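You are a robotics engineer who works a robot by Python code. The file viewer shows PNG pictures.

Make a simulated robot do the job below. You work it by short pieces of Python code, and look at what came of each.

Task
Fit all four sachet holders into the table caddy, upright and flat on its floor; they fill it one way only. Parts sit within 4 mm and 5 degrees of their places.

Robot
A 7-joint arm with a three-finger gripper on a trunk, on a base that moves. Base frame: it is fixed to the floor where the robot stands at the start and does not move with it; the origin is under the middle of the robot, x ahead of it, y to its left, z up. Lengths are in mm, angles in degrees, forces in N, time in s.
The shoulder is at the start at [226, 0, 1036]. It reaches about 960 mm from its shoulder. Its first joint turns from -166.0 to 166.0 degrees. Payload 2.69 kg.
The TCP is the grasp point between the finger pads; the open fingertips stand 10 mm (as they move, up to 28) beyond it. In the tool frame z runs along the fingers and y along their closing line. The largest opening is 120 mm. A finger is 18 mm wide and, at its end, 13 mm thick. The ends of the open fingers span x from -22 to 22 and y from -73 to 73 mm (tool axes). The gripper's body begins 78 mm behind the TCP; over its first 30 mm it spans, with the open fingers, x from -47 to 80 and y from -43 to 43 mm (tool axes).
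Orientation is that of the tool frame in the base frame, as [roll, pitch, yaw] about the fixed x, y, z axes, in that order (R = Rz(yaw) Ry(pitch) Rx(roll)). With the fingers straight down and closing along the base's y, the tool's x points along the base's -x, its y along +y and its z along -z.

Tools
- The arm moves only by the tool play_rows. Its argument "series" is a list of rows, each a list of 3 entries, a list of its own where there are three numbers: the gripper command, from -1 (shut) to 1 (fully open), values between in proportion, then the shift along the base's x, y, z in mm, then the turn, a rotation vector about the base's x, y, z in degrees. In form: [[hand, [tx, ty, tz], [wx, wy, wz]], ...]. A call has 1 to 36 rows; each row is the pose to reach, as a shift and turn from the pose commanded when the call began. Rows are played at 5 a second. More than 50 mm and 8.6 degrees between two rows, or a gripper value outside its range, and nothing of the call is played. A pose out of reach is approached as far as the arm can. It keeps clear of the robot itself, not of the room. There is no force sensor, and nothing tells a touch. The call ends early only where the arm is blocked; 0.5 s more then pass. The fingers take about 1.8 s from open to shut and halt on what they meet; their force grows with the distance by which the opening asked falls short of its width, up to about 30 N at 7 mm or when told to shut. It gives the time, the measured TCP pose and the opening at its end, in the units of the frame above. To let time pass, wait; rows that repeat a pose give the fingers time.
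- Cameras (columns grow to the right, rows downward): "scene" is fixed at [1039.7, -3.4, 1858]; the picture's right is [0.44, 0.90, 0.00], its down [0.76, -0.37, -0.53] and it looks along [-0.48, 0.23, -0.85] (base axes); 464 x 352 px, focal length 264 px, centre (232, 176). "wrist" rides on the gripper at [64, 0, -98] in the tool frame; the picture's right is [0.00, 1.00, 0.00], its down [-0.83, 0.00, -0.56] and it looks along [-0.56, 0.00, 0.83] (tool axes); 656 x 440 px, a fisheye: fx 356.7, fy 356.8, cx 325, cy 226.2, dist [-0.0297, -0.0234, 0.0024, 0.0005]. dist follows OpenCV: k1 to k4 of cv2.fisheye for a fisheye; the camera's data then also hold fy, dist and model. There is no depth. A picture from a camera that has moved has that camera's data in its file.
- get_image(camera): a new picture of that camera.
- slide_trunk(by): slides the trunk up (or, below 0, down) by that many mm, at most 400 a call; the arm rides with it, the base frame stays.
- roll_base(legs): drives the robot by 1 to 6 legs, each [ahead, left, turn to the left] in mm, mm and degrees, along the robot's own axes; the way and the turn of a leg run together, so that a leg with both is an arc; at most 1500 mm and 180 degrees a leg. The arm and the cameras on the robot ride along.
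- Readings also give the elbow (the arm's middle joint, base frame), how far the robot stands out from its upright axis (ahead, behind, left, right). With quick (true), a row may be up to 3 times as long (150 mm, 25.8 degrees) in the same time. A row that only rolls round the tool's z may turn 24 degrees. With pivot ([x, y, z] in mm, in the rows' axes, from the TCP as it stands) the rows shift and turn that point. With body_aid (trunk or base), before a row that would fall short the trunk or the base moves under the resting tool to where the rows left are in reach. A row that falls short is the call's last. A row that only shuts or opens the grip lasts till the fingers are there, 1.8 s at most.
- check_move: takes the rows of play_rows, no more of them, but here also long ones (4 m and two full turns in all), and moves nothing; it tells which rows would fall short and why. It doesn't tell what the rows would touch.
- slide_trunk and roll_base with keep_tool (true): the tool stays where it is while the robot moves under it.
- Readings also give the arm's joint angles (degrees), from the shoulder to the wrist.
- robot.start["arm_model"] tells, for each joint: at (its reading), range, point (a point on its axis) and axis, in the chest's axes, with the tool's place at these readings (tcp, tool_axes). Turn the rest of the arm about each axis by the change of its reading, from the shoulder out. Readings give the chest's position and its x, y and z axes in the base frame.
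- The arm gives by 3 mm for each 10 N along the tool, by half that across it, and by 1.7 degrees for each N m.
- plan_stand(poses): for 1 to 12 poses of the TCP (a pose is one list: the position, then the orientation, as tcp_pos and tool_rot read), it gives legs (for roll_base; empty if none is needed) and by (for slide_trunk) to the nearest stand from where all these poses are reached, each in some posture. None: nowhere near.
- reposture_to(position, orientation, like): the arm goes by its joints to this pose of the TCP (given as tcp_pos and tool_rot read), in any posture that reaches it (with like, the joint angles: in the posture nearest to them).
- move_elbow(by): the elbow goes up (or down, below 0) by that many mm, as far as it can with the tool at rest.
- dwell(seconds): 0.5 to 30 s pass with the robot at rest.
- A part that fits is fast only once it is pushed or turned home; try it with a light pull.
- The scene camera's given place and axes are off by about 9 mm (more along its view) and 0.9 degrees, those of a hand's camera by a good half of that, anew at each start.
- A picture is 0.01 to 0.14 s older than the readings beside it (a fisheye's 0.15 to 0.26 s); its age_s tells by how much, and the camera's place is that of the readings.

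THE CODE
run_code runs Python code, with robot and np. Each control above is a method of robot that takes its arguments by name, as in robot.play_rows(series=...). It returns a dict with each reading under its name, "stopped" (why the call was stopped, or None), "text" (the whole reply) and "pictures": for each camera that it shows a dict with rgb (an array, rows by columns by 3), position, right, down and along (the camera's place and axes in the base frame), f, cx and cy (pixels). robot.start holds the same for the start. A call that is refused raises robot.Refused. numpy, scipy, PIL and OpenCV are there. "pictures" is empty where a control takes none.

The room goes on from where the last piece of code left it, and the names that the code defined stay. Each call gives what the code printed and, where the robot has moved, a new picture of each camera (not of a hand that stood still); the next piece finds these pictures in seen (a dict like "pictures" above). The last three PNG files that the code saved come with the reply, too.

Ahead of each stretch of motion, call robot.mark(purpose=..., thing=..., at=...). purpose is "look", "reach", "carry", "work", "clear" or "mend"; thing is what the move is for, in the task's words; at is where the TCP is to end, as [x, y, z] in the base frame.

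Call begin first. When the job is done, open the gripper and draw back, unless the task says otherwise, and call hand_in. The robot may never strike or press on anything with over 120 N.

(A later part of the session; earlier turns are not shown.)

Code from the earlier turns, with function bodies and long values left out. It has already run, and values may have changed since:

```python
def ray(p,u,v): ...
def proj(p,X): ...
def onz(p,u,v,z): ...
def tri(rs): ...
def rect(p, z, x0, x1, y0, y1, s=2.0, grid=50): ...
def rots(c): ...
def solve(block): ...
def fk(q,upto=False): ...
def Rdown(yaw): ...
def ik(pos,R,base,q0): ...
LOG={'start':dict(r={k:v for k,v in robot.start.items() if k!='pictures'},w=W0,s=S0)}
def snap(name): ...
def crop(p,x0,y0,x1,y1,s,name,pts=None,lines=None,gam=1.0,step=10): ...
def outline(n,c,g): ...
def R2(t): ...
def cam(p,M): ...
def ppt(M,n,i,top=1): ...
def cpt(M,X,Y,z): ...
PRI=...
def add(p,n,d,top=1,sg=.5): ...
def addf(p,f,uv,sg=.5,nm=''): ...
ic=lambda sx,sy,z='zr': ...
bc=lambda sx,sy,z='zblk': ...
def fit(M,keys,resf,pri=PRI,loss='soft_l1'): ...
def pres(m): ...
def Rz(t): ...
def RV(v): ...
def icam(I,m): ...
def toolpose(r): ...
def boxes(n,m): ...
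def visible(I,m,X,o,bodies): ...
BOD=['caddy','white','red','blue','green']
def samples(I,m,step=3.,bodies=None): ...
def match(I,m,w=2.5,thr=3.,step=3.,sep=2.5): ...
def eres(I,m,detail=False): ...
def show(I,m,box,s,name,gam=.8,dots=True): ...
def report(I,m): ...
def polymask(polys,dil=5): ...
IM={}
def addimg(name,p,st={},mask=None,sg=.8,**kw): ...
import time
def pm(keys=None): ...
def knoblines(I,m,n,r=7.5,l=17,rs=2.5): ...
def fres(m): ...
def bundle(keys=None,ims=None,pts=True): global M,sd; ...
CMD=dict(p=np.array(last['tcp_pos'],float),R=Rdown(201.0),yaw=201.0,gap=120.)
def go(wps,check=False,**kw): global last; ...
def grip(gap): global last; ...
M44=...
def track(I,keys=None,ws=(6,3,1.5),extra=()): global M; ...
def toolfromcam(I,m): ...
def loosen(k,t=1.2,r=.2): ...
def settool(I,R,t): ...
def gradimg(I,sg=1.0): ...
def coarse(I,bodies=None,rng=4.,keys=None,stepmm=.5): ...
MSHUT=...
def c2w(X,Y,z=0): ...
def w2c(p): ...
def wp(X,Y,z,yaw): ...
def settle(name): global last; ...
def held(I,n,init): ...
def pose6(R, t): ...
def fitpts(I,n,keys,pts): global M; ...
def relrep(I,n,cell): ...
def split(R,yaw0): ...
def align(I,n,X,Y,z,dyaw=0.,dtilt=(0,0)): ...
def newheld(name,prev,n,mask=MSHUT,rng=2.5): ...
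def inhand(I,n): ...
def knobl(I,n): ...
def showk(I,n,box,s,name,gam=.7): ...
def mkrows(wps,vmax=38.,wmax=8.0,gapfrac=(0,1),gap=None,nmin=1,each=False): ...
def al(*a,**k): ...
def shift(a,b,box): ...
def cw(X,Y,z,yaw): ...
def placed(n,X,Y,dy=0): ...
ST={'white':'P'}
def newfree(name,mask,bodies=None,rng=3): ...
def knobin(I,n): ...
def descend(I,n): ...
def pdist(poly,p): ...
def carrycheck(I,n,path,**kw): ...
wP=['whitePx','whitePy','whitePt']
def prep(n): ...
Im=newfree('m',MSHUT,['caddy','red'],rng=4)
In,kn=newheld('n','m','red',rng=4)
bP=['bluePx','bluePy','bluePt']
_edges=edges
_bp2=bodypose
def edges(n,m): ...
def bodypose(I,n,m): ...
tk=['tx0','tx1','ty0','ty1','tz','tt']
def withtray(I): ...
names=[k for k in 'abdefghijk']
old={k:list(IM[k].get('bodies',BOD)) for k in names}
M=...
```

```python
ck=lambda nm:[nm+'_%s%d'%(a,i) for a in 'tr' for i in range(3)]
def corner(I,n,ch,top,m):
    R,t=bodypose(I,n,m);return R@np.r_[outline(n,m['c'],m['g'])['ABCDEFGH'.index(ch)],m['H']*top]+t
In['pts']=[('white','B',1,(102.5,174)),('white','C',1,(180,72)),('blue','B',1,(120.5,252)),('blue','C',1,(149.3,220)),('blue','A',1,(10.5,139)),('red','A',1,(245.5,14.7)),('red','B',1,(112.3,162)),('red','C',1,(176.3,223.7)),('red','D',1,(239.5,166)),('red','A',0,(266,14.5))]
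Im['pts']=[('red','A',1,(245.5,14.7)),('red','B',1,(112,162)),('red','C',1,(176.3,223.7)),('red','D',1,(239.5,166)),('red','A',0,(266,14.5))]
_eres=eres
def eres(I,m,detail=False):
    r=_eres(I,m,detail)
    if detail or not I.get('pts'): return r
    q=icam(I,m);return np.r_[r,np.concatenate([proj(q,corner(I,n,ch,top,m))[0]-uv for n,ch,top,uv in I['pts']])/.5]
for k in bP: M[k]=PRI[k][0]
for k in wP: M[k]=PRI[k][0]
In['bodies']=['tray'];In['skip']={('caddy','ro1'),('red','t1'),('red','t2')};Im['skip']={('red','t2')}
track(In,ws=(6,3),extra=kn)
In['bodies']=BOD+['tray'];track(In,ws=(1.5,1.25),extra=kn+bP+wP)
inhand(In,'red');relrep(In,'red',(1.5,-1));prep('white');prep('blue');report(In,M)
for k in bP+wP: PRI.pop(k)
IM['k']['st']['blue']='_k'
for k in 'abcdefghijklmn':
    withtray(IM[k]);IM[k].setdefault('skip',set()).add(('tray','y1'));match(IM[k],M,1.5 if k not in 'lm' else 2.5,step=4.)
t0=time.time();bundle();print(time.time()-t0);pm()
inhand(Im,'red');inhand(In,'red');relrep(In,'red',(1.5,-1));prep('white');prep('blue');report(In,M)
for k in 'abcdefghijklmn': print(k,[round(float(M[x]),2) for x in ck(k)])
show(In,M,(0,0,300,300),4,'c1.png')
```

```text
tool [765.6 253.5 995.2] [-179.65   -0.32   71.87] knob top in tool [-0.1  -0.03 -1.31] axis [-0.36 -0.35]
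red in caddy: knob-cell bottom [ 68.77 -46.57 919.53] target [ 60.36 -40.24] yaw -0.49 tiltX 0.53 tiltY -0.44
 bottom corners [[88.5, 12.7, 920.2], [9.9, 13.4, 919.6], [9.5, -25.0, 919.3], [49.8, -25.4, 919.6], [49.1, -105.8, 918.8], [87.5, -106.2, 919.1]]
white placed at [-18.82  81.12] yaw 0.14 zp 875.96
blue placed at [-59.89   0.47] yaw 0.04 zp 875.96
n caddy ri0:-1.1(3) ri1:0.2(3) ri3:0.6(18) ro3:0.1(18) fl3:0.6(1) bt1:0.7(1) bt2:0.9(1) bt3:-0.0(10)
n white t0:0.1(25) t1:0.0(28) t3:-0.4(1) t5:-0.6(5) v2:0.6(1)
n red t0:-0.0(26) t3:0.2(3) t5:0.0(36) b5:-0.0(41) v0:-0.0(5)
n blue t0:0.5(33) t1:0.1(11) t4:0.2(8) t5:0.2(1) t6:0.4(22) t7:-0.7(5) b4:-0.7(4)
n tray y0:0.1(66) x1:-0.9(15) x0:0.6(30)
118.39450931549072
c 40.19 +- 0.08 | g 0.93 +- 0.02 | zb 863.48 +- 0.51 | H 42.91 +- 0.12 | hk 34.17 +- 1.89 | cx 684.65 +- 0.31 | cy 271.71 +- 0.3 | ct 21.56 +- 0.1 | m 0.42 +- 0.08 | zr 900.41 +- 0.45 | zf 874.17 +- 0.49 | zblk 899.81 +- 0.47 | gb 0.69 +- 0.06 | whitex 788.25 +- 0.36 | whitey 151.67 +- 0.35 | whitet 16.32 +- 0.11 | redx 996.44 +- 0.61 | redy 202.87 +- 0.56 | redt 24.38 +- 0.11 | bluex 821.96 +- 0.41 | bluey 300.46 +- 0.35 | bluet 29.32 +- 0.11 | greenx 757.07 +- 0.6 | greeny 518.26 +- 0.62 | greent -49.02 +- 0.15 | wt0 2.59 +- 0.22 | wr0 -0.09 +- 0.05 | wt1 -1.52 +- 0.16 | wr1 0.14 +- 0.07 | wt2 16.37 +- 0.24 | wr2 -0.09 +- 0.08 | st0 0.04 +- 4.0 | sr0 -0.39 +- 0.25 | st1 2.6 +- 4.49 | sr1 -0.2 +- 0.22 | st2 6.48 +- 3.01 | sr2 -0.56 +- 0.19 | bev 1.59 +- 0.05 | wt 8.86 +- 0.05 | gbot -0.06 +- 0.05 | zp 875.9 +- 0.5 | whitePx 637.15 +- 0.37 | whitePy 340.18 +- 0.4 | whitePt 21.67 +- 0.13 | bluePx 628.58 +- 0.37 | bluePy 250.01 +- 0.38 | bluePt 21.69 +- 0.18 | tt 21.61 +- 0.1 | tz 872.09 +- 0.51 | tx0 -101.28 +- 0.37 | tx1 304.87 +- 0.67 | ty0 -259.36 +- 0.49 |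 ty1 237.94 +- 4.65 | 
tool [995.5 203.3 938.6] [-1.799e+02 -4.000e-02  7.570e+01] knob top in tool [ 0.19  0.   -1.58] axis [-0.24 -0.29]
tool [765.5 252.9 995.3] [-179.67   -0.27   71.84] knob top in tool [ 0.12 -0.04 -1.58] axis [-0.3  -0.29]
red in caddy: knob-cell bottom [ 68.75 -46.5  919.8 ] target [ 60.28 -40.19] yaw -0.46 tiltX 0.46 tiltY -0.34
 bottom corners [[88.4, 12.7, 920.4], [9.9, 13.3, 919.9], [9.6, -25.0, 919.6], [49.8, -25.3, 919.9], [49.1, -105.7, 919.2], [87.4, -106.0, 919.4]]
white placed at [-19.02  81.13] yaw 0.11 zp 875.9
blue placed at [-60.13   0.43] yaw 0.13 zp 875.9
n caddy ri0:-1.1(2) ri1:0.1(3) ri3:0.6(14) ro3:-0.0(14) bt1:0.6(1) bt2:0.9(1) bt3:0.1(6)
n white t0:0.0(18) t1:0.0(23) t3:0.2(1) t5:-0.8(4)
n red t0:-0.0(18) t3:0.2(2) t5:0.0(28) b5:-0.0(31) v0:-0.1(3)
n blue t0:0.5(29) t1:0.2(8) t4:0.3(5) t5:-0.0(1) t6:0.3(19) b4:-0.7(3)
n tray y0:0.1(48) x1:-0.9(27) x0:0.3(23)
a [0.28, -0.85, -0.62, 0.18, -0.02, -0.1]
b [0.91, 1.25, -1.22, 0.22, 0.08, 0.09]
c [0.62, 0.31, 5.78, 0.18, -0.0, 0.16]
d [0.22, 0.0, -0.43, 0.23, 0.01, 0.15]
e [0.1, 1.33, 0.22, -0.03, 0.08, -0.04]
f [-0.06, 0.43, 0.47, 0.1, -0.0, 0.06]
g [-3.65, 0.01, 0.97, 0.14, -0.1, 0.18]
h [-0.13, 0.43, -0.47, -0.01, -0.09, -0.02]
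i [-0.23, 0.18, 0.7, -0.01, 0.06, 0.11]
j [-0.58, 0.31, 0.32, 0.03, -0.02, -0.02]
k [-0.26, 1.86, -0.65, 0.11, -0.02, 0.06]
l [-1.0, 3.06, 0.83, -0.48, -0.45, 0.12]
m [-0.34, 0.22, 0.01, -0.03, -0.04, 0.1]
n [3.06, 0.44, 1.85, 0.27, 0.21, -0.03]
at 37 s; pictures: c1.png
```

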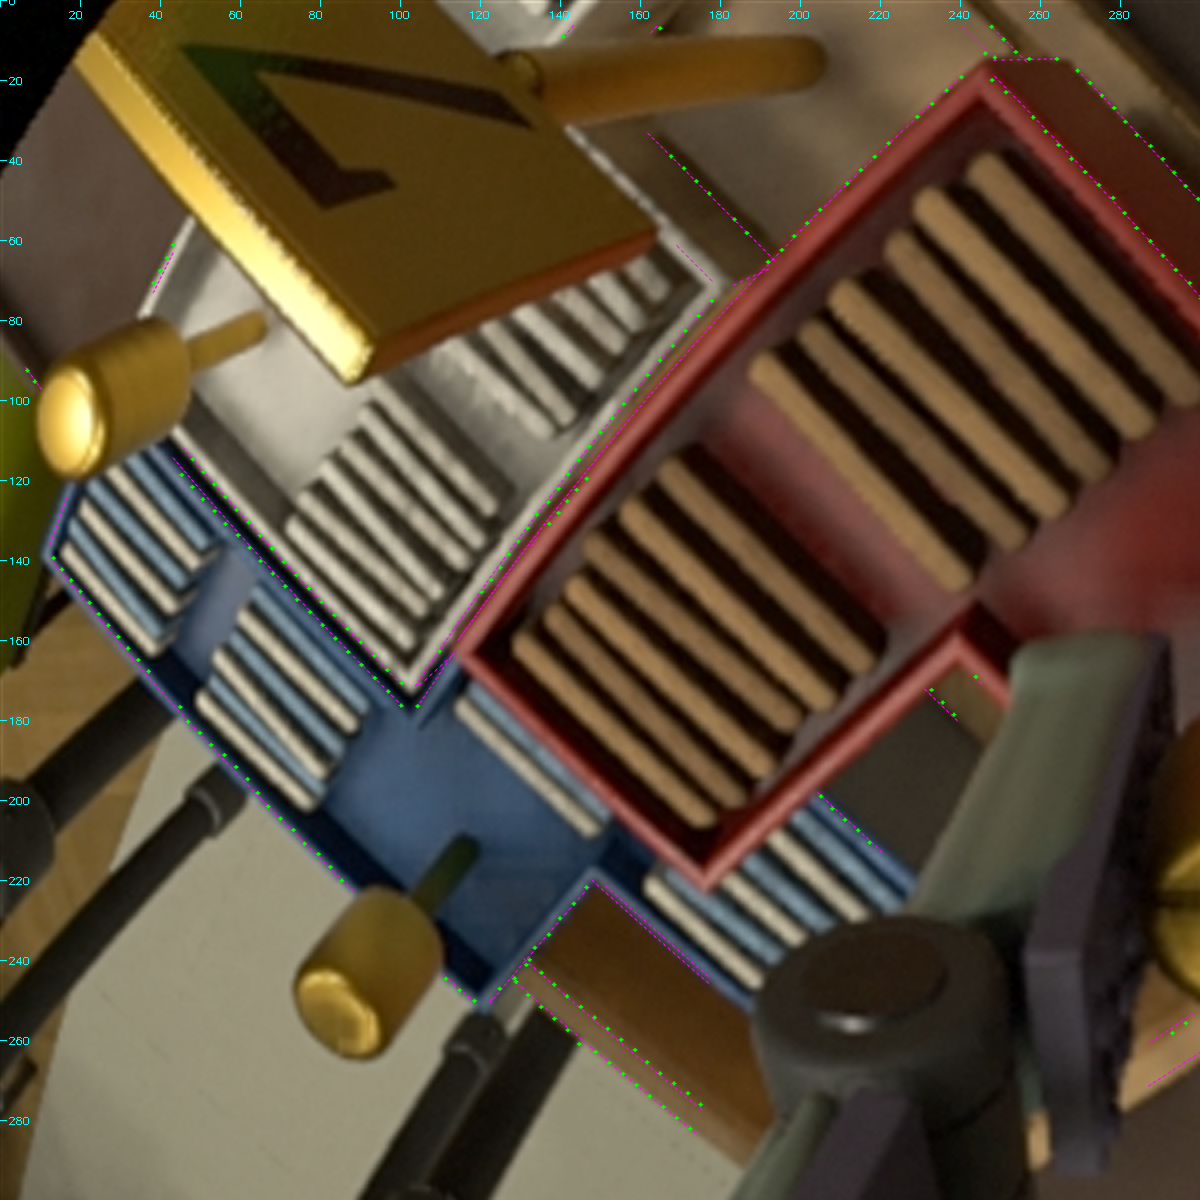

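```python
q=icam(In,M);c=M['c']
circ=lambda X,Y,z,r:proj(q,[c2w(X+r*np.cos(a),Y+r*np.sin(a),z) for a in np.linspace(0,6.3,30)])
ln=lambda X,z:proj(q,[c2w(X,Y,z) for Y in np.linspace(-110,60,80)])
a=2*c+M['m']
crop(In['p'],150,0,420,190,4.5,'c1.png',gam=.55,lines=[circ(1.5*c,c,M['zblk'],3),ln(a+M['bev'],M['zr']),ln(a+M['wt'],M['zr']-1),ln(a+M['wt'],860)])
crop(In['p'],220,0,330,70,10,'c2.png',gam=.55,lines=[ln(a+M['bev'],M['zr']),ln(a+M['wt'],M['zr']-1)])
```

```text
at 37 s; pictures: c1.png, c2.png
```

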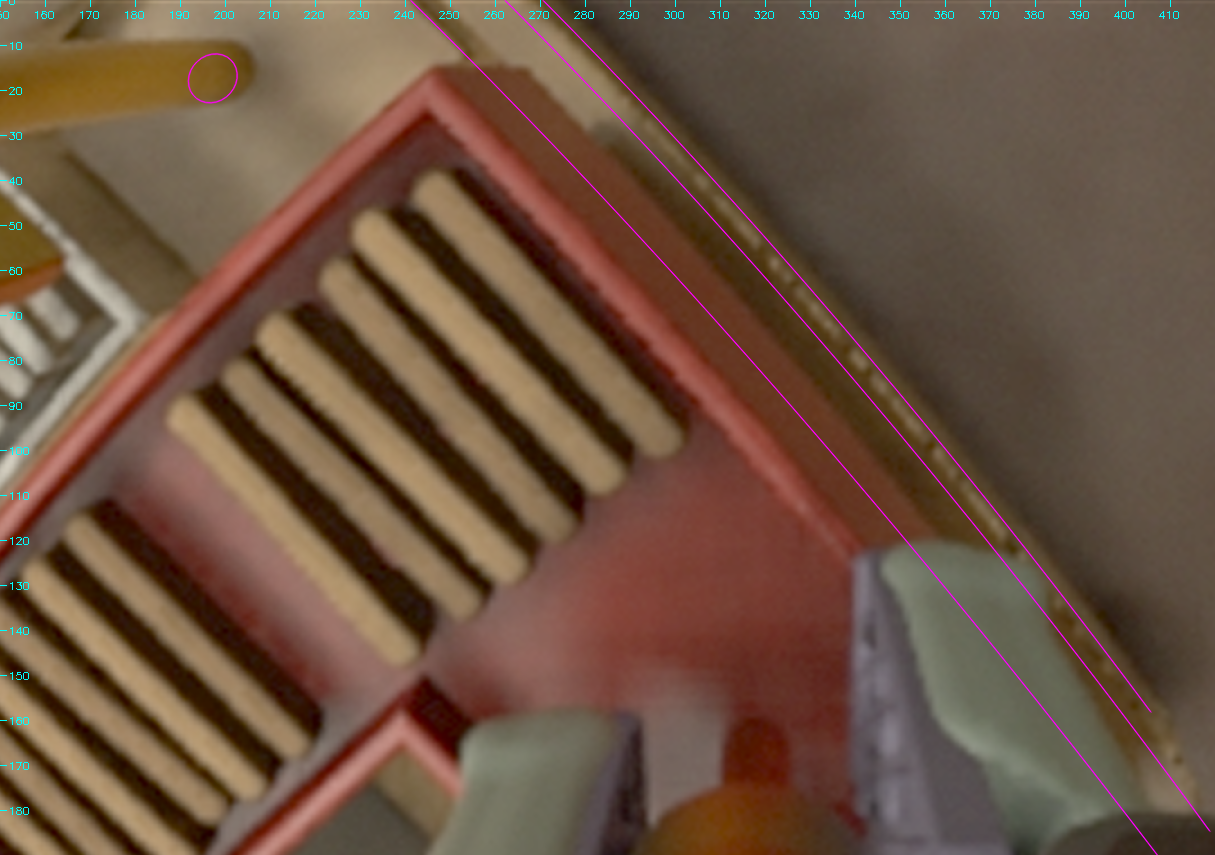

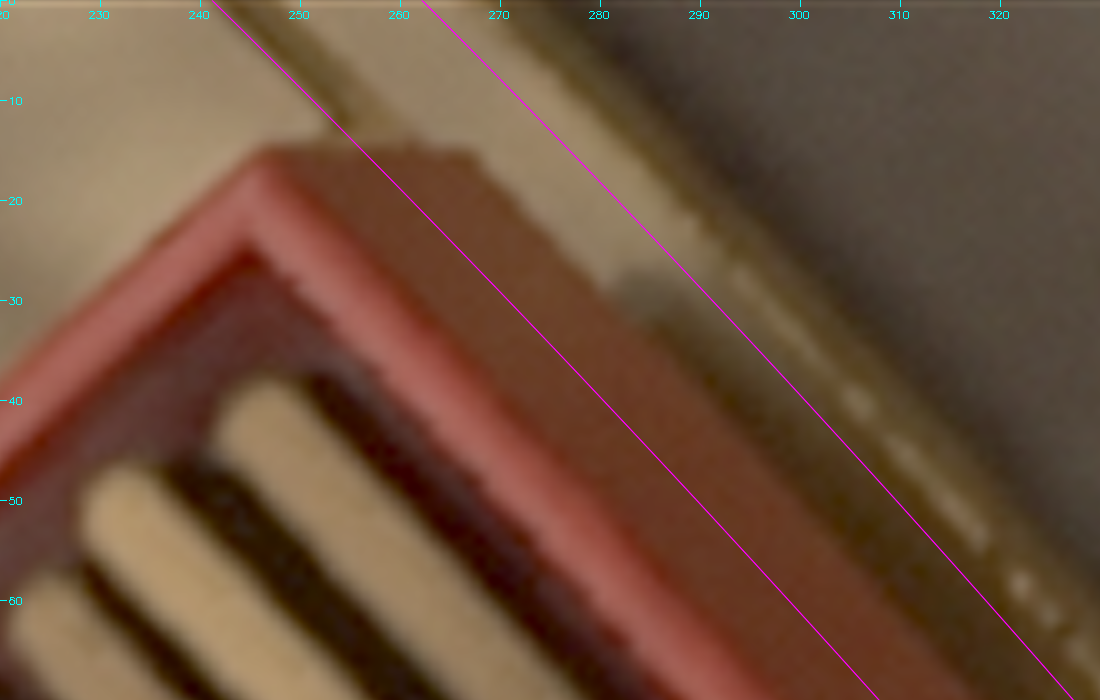

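```python
Mb=dict(M)
def linedist(q,A,B,uv):
    P_=proj(q,[A+(B-A)*s for s in np.linspace(0,1,200)]);i=min(np.linalg.norm(P_-uv,axis=1).argmin(),198)
    t=P_[i+1]-P_[i];t/=np.linalg.norm(t);d=np.array(uv)-P_[i];return d[0]*t[1]-d[1]*t[0]
def extra_n(m):
    q=icam(In,m);a=2*m['c']+m['m']
    r=list(proj(q,cpt(m,1.5*m['c'],m['c'],m['zblk']))[0]-(200.7,15.7))
    for uv in [(247.3,.5),(257.5,11)]: r.append(linedist(q,cpt(m,a+m['bev'],-100,m['zr']),cpt(m,a+m['bev'],100,m['zr']),uv))
    for uv in [(268,1),(286,19.5),(345,78)]: r.append(linedist(q,cpt(m,a+m['wt'],-100,m['zr']-1),cpt(m,a+m['wt'],100,m['zr']-1),uv))
    return np.array(r)/.25
In['skip']|={('caddy',t) for t in ('ri1','bt1','bt2','bt3','fl3')}|{('white','t0'),('blue','t6'),('blue','t5')}
for k in bP: PRI[k]=(M[k],.7 if k[-1]!='t' else .3)
for k in wP: PRI[k]=(M[k],.5 if k[-1]!='t' else .2)
for w in (1.5,2,1.5):
    match(In,M,w);M,_,s=fit(M,ck('n')+kn+bP+wP,lambda m:np.r_[eres(In,m),extra_n(m)],pri=PRI)
for k in bP+wP: PRI.pop(k)
print((extra_n(M)*.25).round(1),[round(float(M[x]),2) for x in ck('n')])
inhand(In,'red');relrep(In,'red',(1.5,-1));prep('white');prep('blue');report(In,M)
sk=In['skip'];In['skip']=set();show(In,M,(0,0,330,300),3.8,'c1.png',dots=False,gam=.6);In['skip']=sk
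```

```text
[-0.3  0.  -0.2 -0.1  0.3  0.2 -4.9] [-0.22, 0.8, 1.61, 0.25, -0.18, 0.18]
tool [763.  253.1 994.9] [179.95  -0.37  72.04] knob top in tool [-0.28  0.26 -1.12] axis [-0.63 -0.06]
red in caddy: knob-cell bottom [ 67.   -45.52 918.97] target [ 60.28 -40.19] yaw -0.20 tiltX 0.70 tiltY -0.73
 bottom corners [[86.4, 13.8, 919.9], [7.9, 14.0, 918.9], [7.7, -24.3, 918.5], [47.9, -24.4, 919.0], [47.6, -104.8, 918.0], [86.0, -104.9, 918.5]]
white placed at [-20.66  81.54] yaw 0.37 zp 875.9
blue placed at [-60.74   0.96] yaw -0.49 zp 875.9
n caddy ri0:0.1(5) ri3:0.3(18) ro0:-0.5(8) ro3:-0.2(18)
n white t1:0.0(37) t5:-0.1(7) v1:-0.3(1) v2:0.4(1)
n red t0:0.2(60) t3:0.1(1) t5:0.0(38) b5:-0.0(41) v0:-0.5(5)
n blue t0:0.2(36) t1:0.2(11) t2:-0.4(8) t4:0.5(7) t7:0.2(4) b4:-0.7(4)
n tray y0:0.1(61) x1:0.9(35) x0:0.3(32)
at 37 s; pictures: c1.png
```

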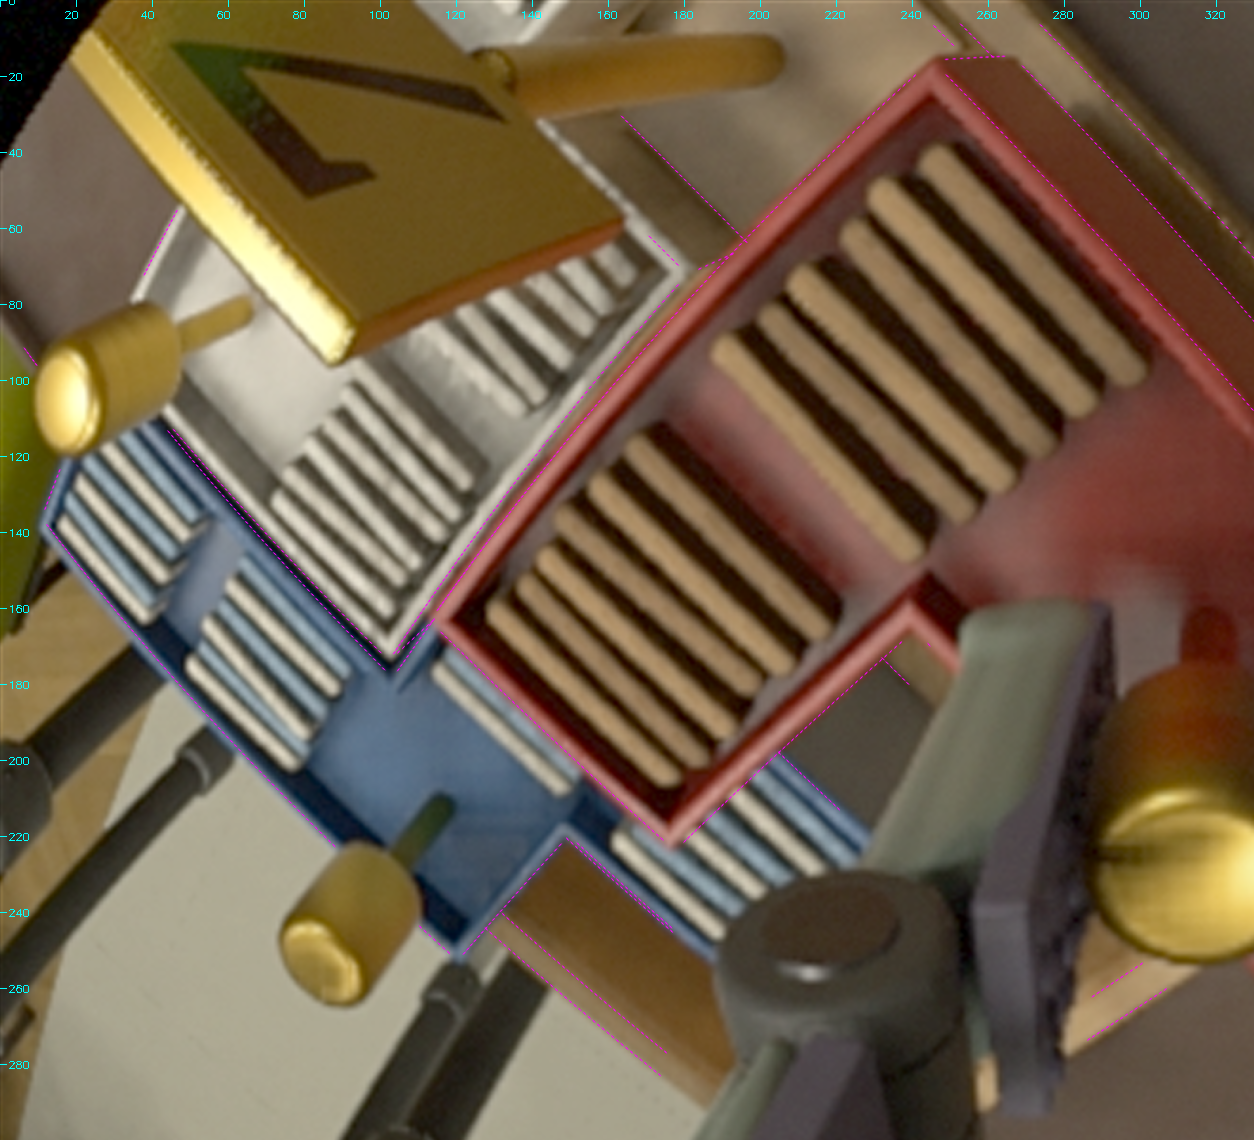

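```python
path=[al(In,'red',X,Y,z,dtilt=(.2,-.3)) for X,Y,z in [(63.5,-42.5,915),(61,-40.5,911),(60.6,-40.2,906),(60.5,-40.2,900),(60.5,-40.2,892),(60.6,-40.2,884),(60.8,-40.2,879),(60.9,-40.2,876.0)]]
print(np.round(path[-1],2))
go(path,each=True)
L=settle('o')
Io,ko=newheld('o','n','red',rng=3)
showk(Io,'red',(0,0,656,410),2,'c1.png')
```

```text
[ 7.5450e+02  2.5493e+02  9.4993e+02  7.1770e+01 -6.2000e-01  2.1000e-01]
8 rows; stopped: None | cmd [754.5 254.9 949.9] 71.77 | tcp [755.0, 256.0, 950.8] [-180.0, 0.4, 71.6] gap 17.1 q [74.3, 107.2, -77.2, 115.9, -69.0, 93.9, -6.3] t 39.2
settled [755.0, 255.9, 950.8] [-180.0, 0.4, 71.6] 17.1 39.7
at 40 s; pictures: scene, wrist, c1.png
```

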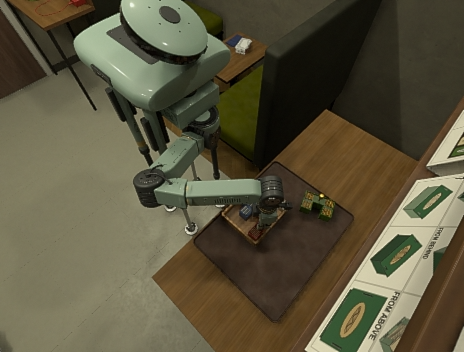

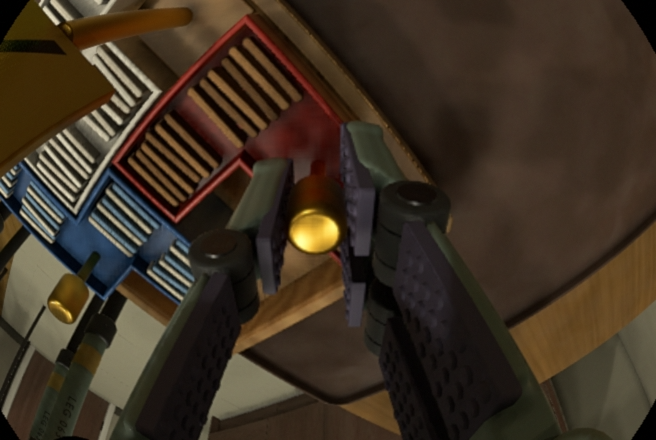

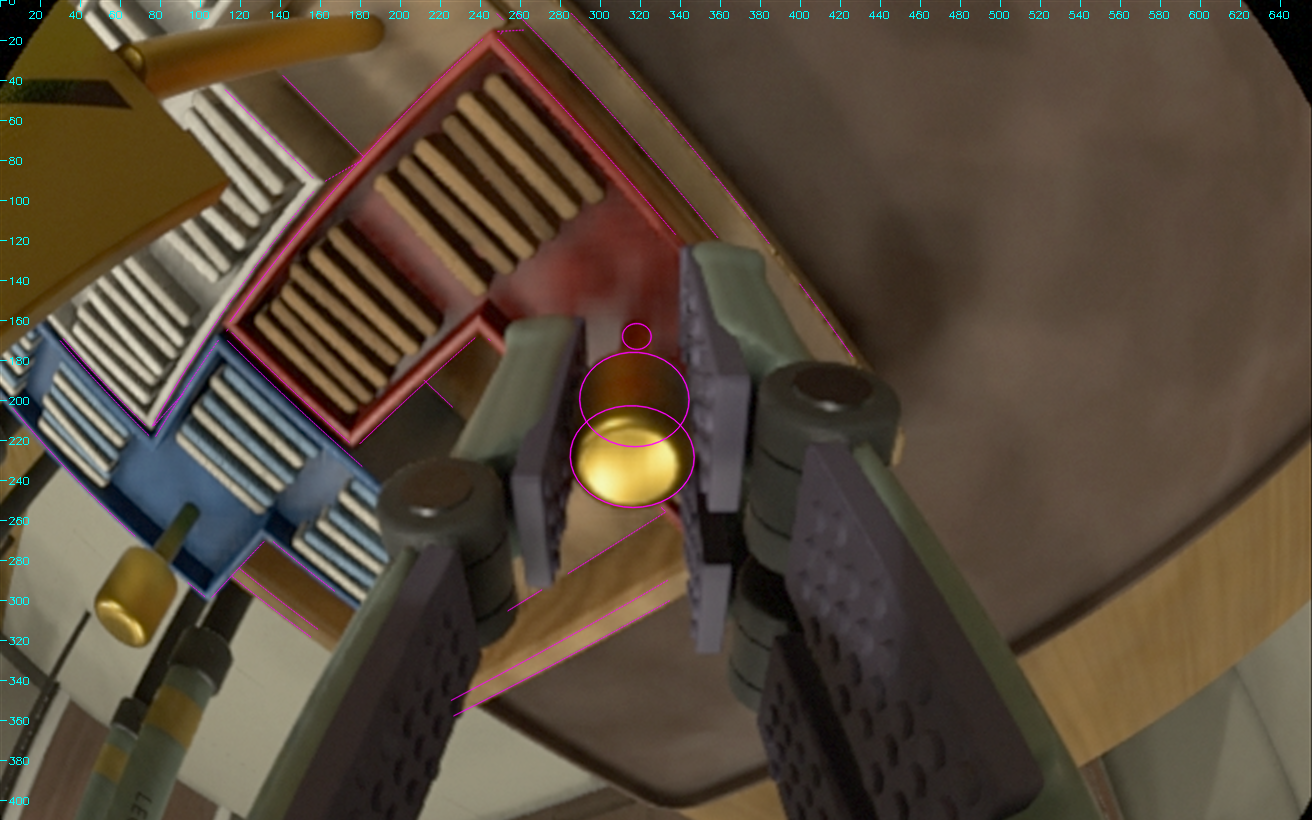

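```python
Io['bodies']=['caddy','white','blue','green','tray'];Io['skip']={('tray','y1')}
track(Io,ws=(2,1.5))
R0,t0_=toolfromcam(Im,M);Rp,tp=bodypose(Im,'red',M);R1,t1=toolfromcam(Io,M)
held(Io,'red',pose6(R1@R0.T@Rp,R1@R0.T@(tp-t0_)+t1))
inhand(Io,'red');relrep(Io,'red',(1.5,-1));report(Io,M);print([round(float(M[x]),2) for x in ck('o')])
Io['bodies']=BOD;show(Io,M,(0,0,440,360),3,'c1.png',dots=False,gam=.6)
```

```text
tool [754.7 257.1 952. ] [1.7985e+02 8.0000e-02 7.2200e+01] knob top in tool [ 0.19  0.   -1.58] axis [-0.24 -0.29]
red in caddy: knob-cell bottom [ 60.46 -39.39 876.49] target [ 60.28 -40.19] yaw -0.00 tiltX -0.16 tiltY -0.44
 bottom corners [[79.6, 20.0, 876.5], [1.1, 20.0, 875.9], [1.1, -18.4, 876.0], [41.3, -18.4, 876.3], [41.3, -98.7, 876.5], [79.6, -98.7, 876.8]]
o caddy ri0:0.6(42) ri1:-0.2(42) ri3:0.3(16) ro0:-0.5(45) ro1:0.2(52) ro3:-0.6(15) fl0:0.2(24) bt1:-0.4(2) bt3:-1.5(6)
o white t1:-0.2(42) t2:-0.6(20) v2:0.7(3)
o blue t0:-0.0(30) t1:-0.2(10) t2:1.2(3) t5:-0.9(5) t6:1.1(1) b4:0.3(6) v5:-0.4(1)
o tray y0:-0.2(54) x0:0.4(36)
[-0.76, 0.6, 1.57, 0.2, -0.25, 0.35]
at 40 s; pictures: c1.png
```

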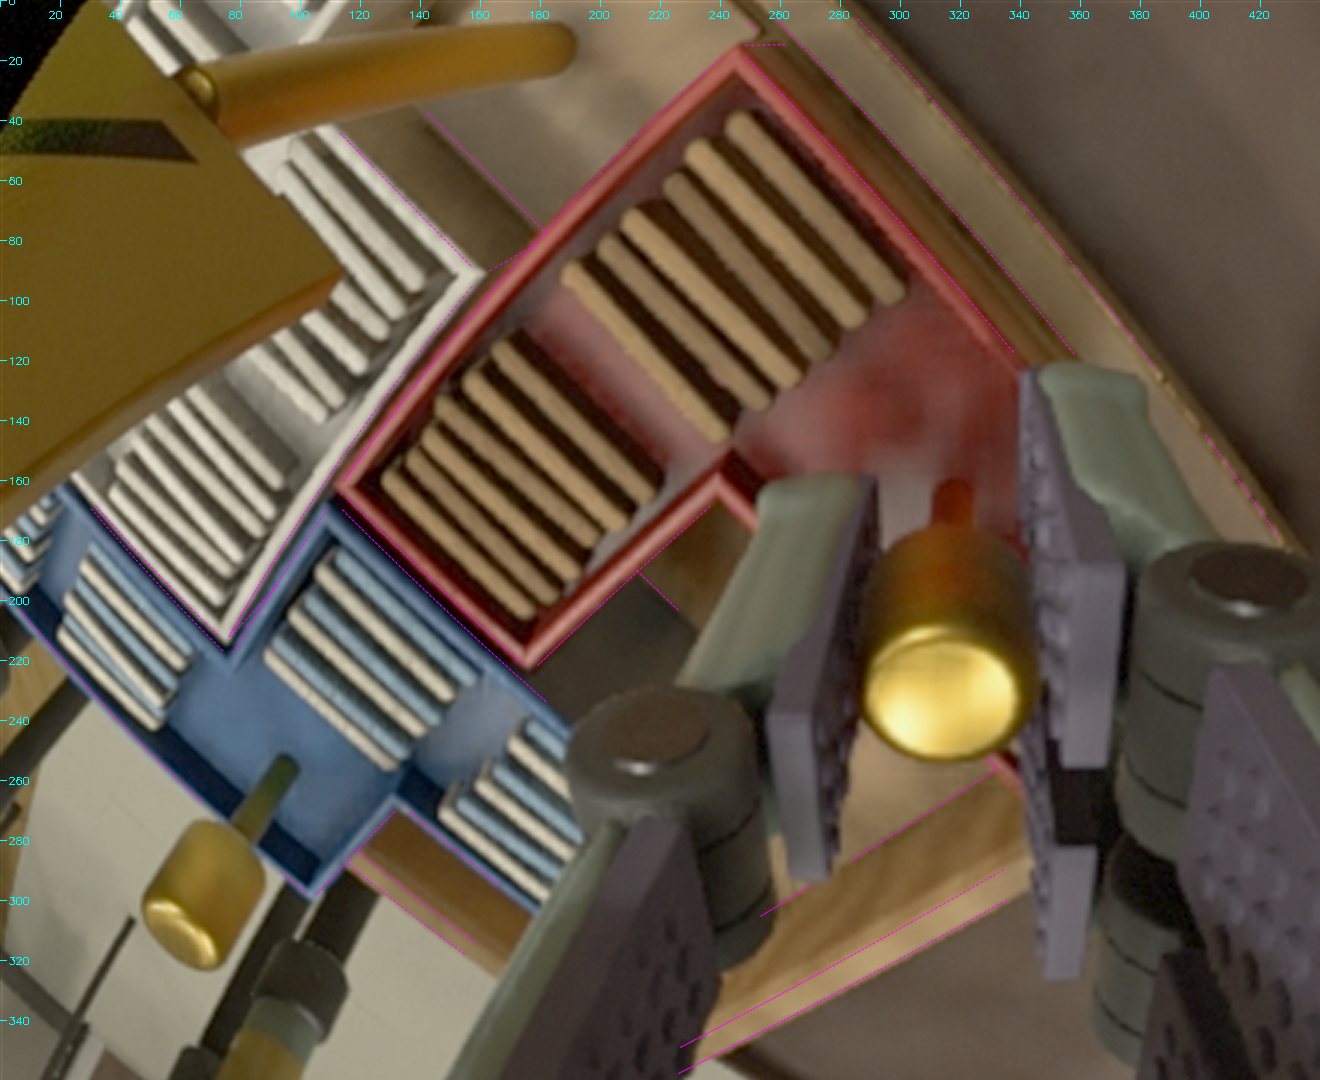

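```python
go([np.r_[CMD['p']+Rz(M['ct'])@[.4,0,-1.0],CMD['yaw'],CMD['tilt'][:2]]],each=True)
robot.mark(purpose='clear',thing='red sachet holder',at=[756,255,995])
grip(44)
placed('red',60.7,-39.5);ST['red']='P'
OFF=np.array([-0.3,-2.2,-1.5])
kg_=np.array([M['greenx'],M['greeny'],M['zb']+M['H']+M['hk']]);print(w2c(kg_))
yg=M['greent']+90
path=[np.r_[CMD['p']+[0,0,45],71],cw(125,-8,1022,62),cw(152,110,1020,49),np.r_[kg_+OFF+[0,0,50],yg]]
go(path,vmax=38,check=True)
robot.mark(purpose='reach',thing='green sachet holder',at=[float(x) for x in kg_.round()])
go(path,vmax=38)
L=settle('p')
```

```text
1 rows; stopped: None | cmd [754.9 255.1 948.9] 71.77 | tcp [755.0, 255.9, 950.8] [179.9, 0.4, 71.6] gap 17.1 q [74.3, 107.2, -77.2, 115.9, -69.0, 93.9, -6.3] t 40.1
grip None [754.9, 254.5, 949.1] [179.9, 0.4, 71.6] gap 43.7
[157.95427373 202.67814819]
[[ 7.5490e+02  2.5510e+02  9.6700e+02  7.1700e+01 -3.0000e-01  1.0000e-01]
 [ 7.5910e+02  2.5800e+02  1.0013e+03  7.0200e+01  0.0000e+00  0.0000e+00]
 [ 7.8500e+02  2.7920e+02  1.0146e+03  6.6400e+01  0.0000e+00  0.0000e+00]
 [ 8.0350e+02  3.0860e+02  1.0205e+03  6.1900e+01  0.0000e+00  0.0000e+00]
 [ 8.0070e+02  3.4460e+02  1.0203e+03  5.7500e+01  0.0000e+00  0.0000e+00]
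 [ 7.9490e+02  3.8030e+02  1.0197e+03  5.3700e+01  0.0000e+00  0.0000e+00]
 [ 7.8780e+02  4.1580e+02  1.0189e+03  5.0200e+01  0.0000e+00  0.0000e+00]
 [ 7.7960e+02  4.5080e+02  1.0153e+03  4.6800e+01  0.0000e+00  0.0000e+00]
 [ 7.6920e+02  4.8360e+02  1.0043e+03  4.3800e+01  0.0000e+00  0.0000e+00]
 [ 7.6110e+02  5.0540e+02  9.9430e+02  4.1900e+01  0.0000e+00  0.0000e+00]
 [ 7.5680e+02  5.1610e+02  9.8910e+02  4.1000e+01  0.0000e+00  0.0000e+00]]
every row is in reach
11 rows; stopped: None | cmd [756.8 516.1 989.1] 40.98 | tcp [756.7, 516.3, 989.8] [179.8, 0.3, 41.1] gap 43.7 q [32.1, 112.9, -84.1, 90.6, -66.9, 95.5, 40.6] t 43.8
settled [756.9, 515.8, 990.1] [179.9, 0.2, 41.1] 43.7 44.3
at 44 s; pictures: scene, wrist
```

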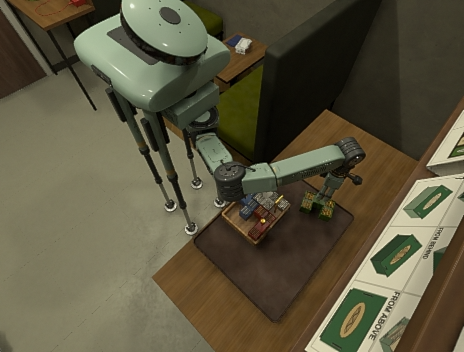

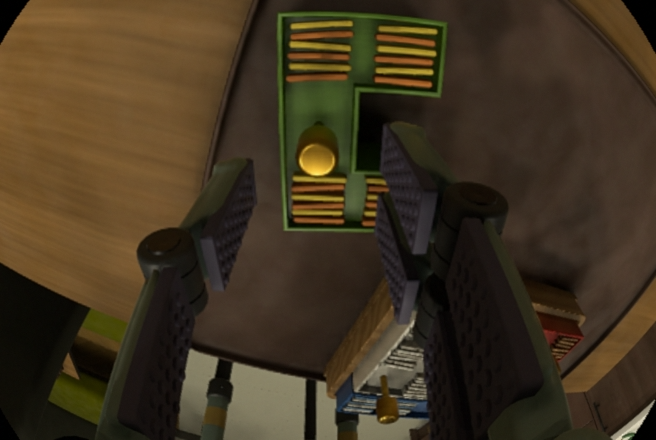

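```python
Ip=newfree('p',M44,['caddy','green','tray','white'],rng=4)
Ip['skip']={('tray','y1')}
crop(Ip['p'],260,0,460,250,5,'c2.png',gam=.6)
track(Ip,ws=(1.5,),extra=['greent','greenx','greeny'])
d=knobin(Ip,'green');pm(['greenx','greeny','greent']);report(Ip,M)
showk(Ip,'green',(200,0,656,440),2.7,'c1.png',gam=.6)
```

```text
coarse (np.float64(3.5280072648600553), array([ 0. , -1.5, -2. ]))
tool [758.  518.1 990.1] [1.7972e+02 6.0000e-02 4.1470e+01] cmd-tool [-1.2 -2.1 -1. ] knob top in tool [-0.11 -0.25 49.51]
greenx 757.88 +- 0.6 | greeny 518.03 +- 0.62 | greent -49.29 +- 0.15 | 
p caddy ri1:-0.4(20) ri2:-0.3(33) ro0:-1.0(1) ro1:0.2(22) ro2:-0.0(35) ro3:-0.3(2)
p green t0:0.1(70) t1:0.1(27) t3:0.7(6) t4:0.3(23) t5:-0.2(24) t6:-0.0(22) t7:-0.2(48)
p tray y0:-0.1(42) x1:0.2(23) x0:0.3(24)
p white t0:0.3(14) t5:0.2(25) v0:0.8(5)
at 44 s; pictures: c2.png, c1.png
```

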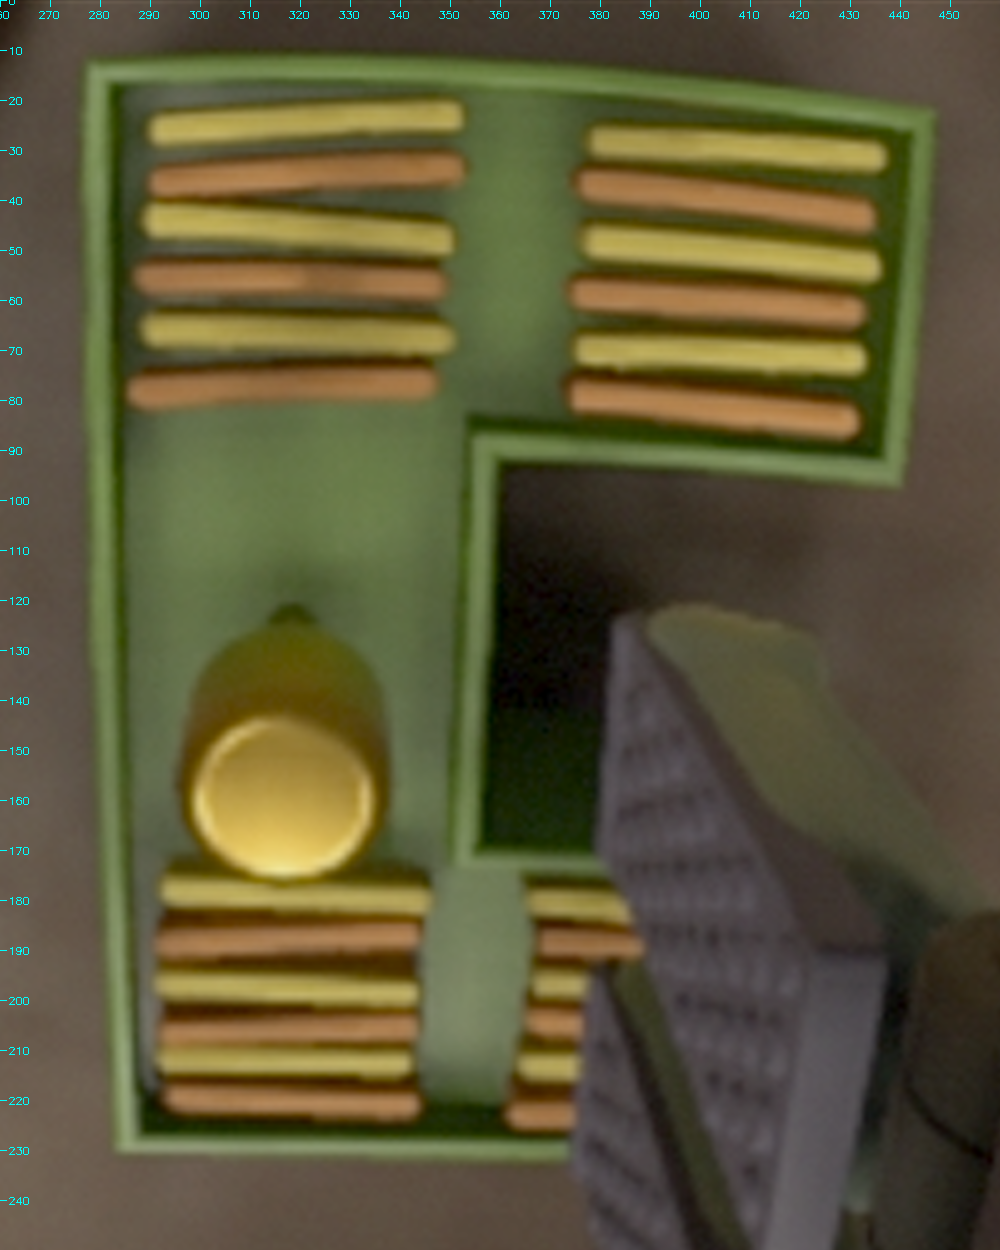

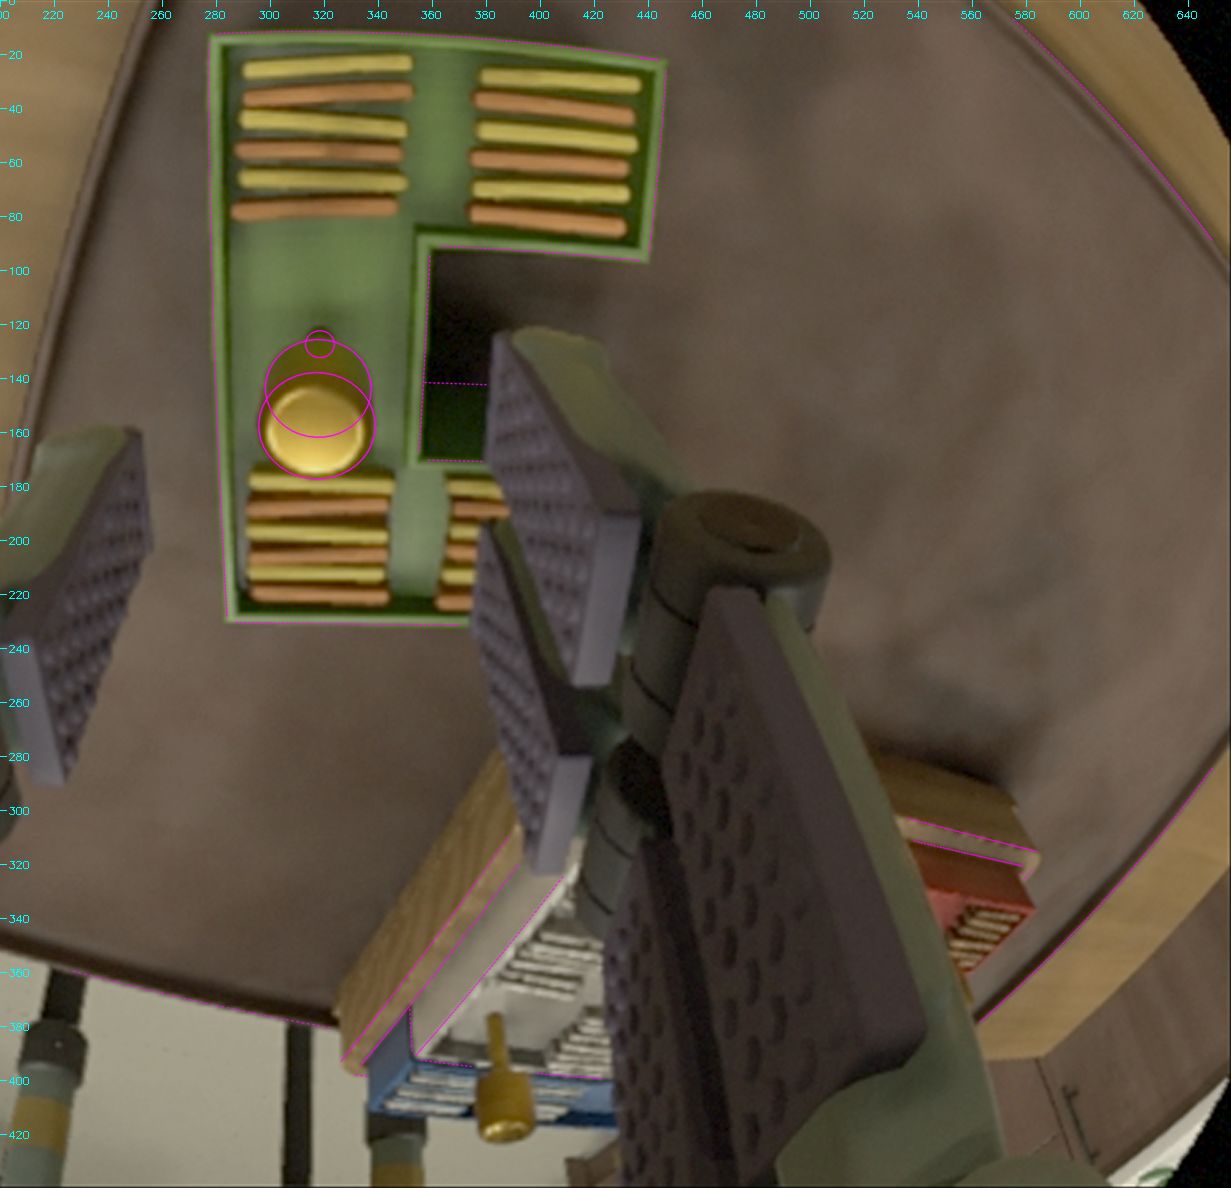

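```python
descend(Ip,'green')
L=snap('q');L['cmd']={k:np.copy(v) for k,v in CMD.items()}
Iq=addimg('q',L['w'],st=ST,mask=MSHUT);loosen('q',1.,.2);Iq['skip']={('tray','y1')}
R0,t0_=toolfromcam(Ip,M);settool(Iq,R0,t0_+L['cmd']['p']-LOG['p']['cmd']['p'])
Iq['bodies']=['caddy','tray','white'];print(coarse(Iq,rng=2));track(Iq,ws=(2.5,1.5))
kq=held(Iq,'green',[M['greenx'],M['greeny'],M['zb'],M['greent'],0,0]);Iq['bodies']=['caddy','tray','white','green']
track(Iq,keys=[],ws=(2.5,1.5),extra=kq)
inhand(Iq,'green');relrep(Iq,'green',(-.5,-2));report(Iq,M)
showk(Iq,'green',(220,0,520,320),4,'c1.png',gam=.6)
```

```text
4 rows; stopped: None | cmd [756.4 516.2 939.6] 40.98 | tcp [755.3, 515.2, 940.5] [179.8, 0.2, 41.1] gap 33.8 q [32.9, 109.7, -87.3, 94.6, -70.2, 91.2, 42.2] t 45.6
grip None [755.5, 515.1, 940.3] [179.9, 0.2, 41.0] gap 17.2
(np.float64(3.8161032328087297), array([ 0., -2., -2.]))
tool [757.4 518.2 942.5] [179.74  -0.25  41.43] knob top in tool [-1.16  1.86  2.93] axis [-1.26  2.17]
green in caddy: knob-cell bottom [158.85 203.51 862.59] target [-20.09 -80.37] yaw -70.24 tiltX 2.32 tiltY -0.77
 bottom corners [[208.2, 241.6, 864.8], [96.5, 201.5, 861.7], [123.1, 127.7, 859.0], [159.1, 140.6, 860.0], [145.5, 178.4, 861.4], [185.1, 192.6, 862.5], [198.7, 154.8, 861.2], [234.8, 167.7, 862.2]]
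q caddy ri1:-0.3(32) ri2:-0.4(23) ro0:0.8(1) ro1:0.2(35) ro2:0.1(28)
q tray y0:-0.1(34) x1:0.1(16) x0:0.0(26)
q white t5:0.2(11) v0:0.6(4)
q green t0:0.0(19) t1:-0.0(11) t5:-0.0(27) t6:0.0(26) t7:0.6(2) v0:-0.3(1)
at 47 s; pictures: scene, wrist, c1.png
```

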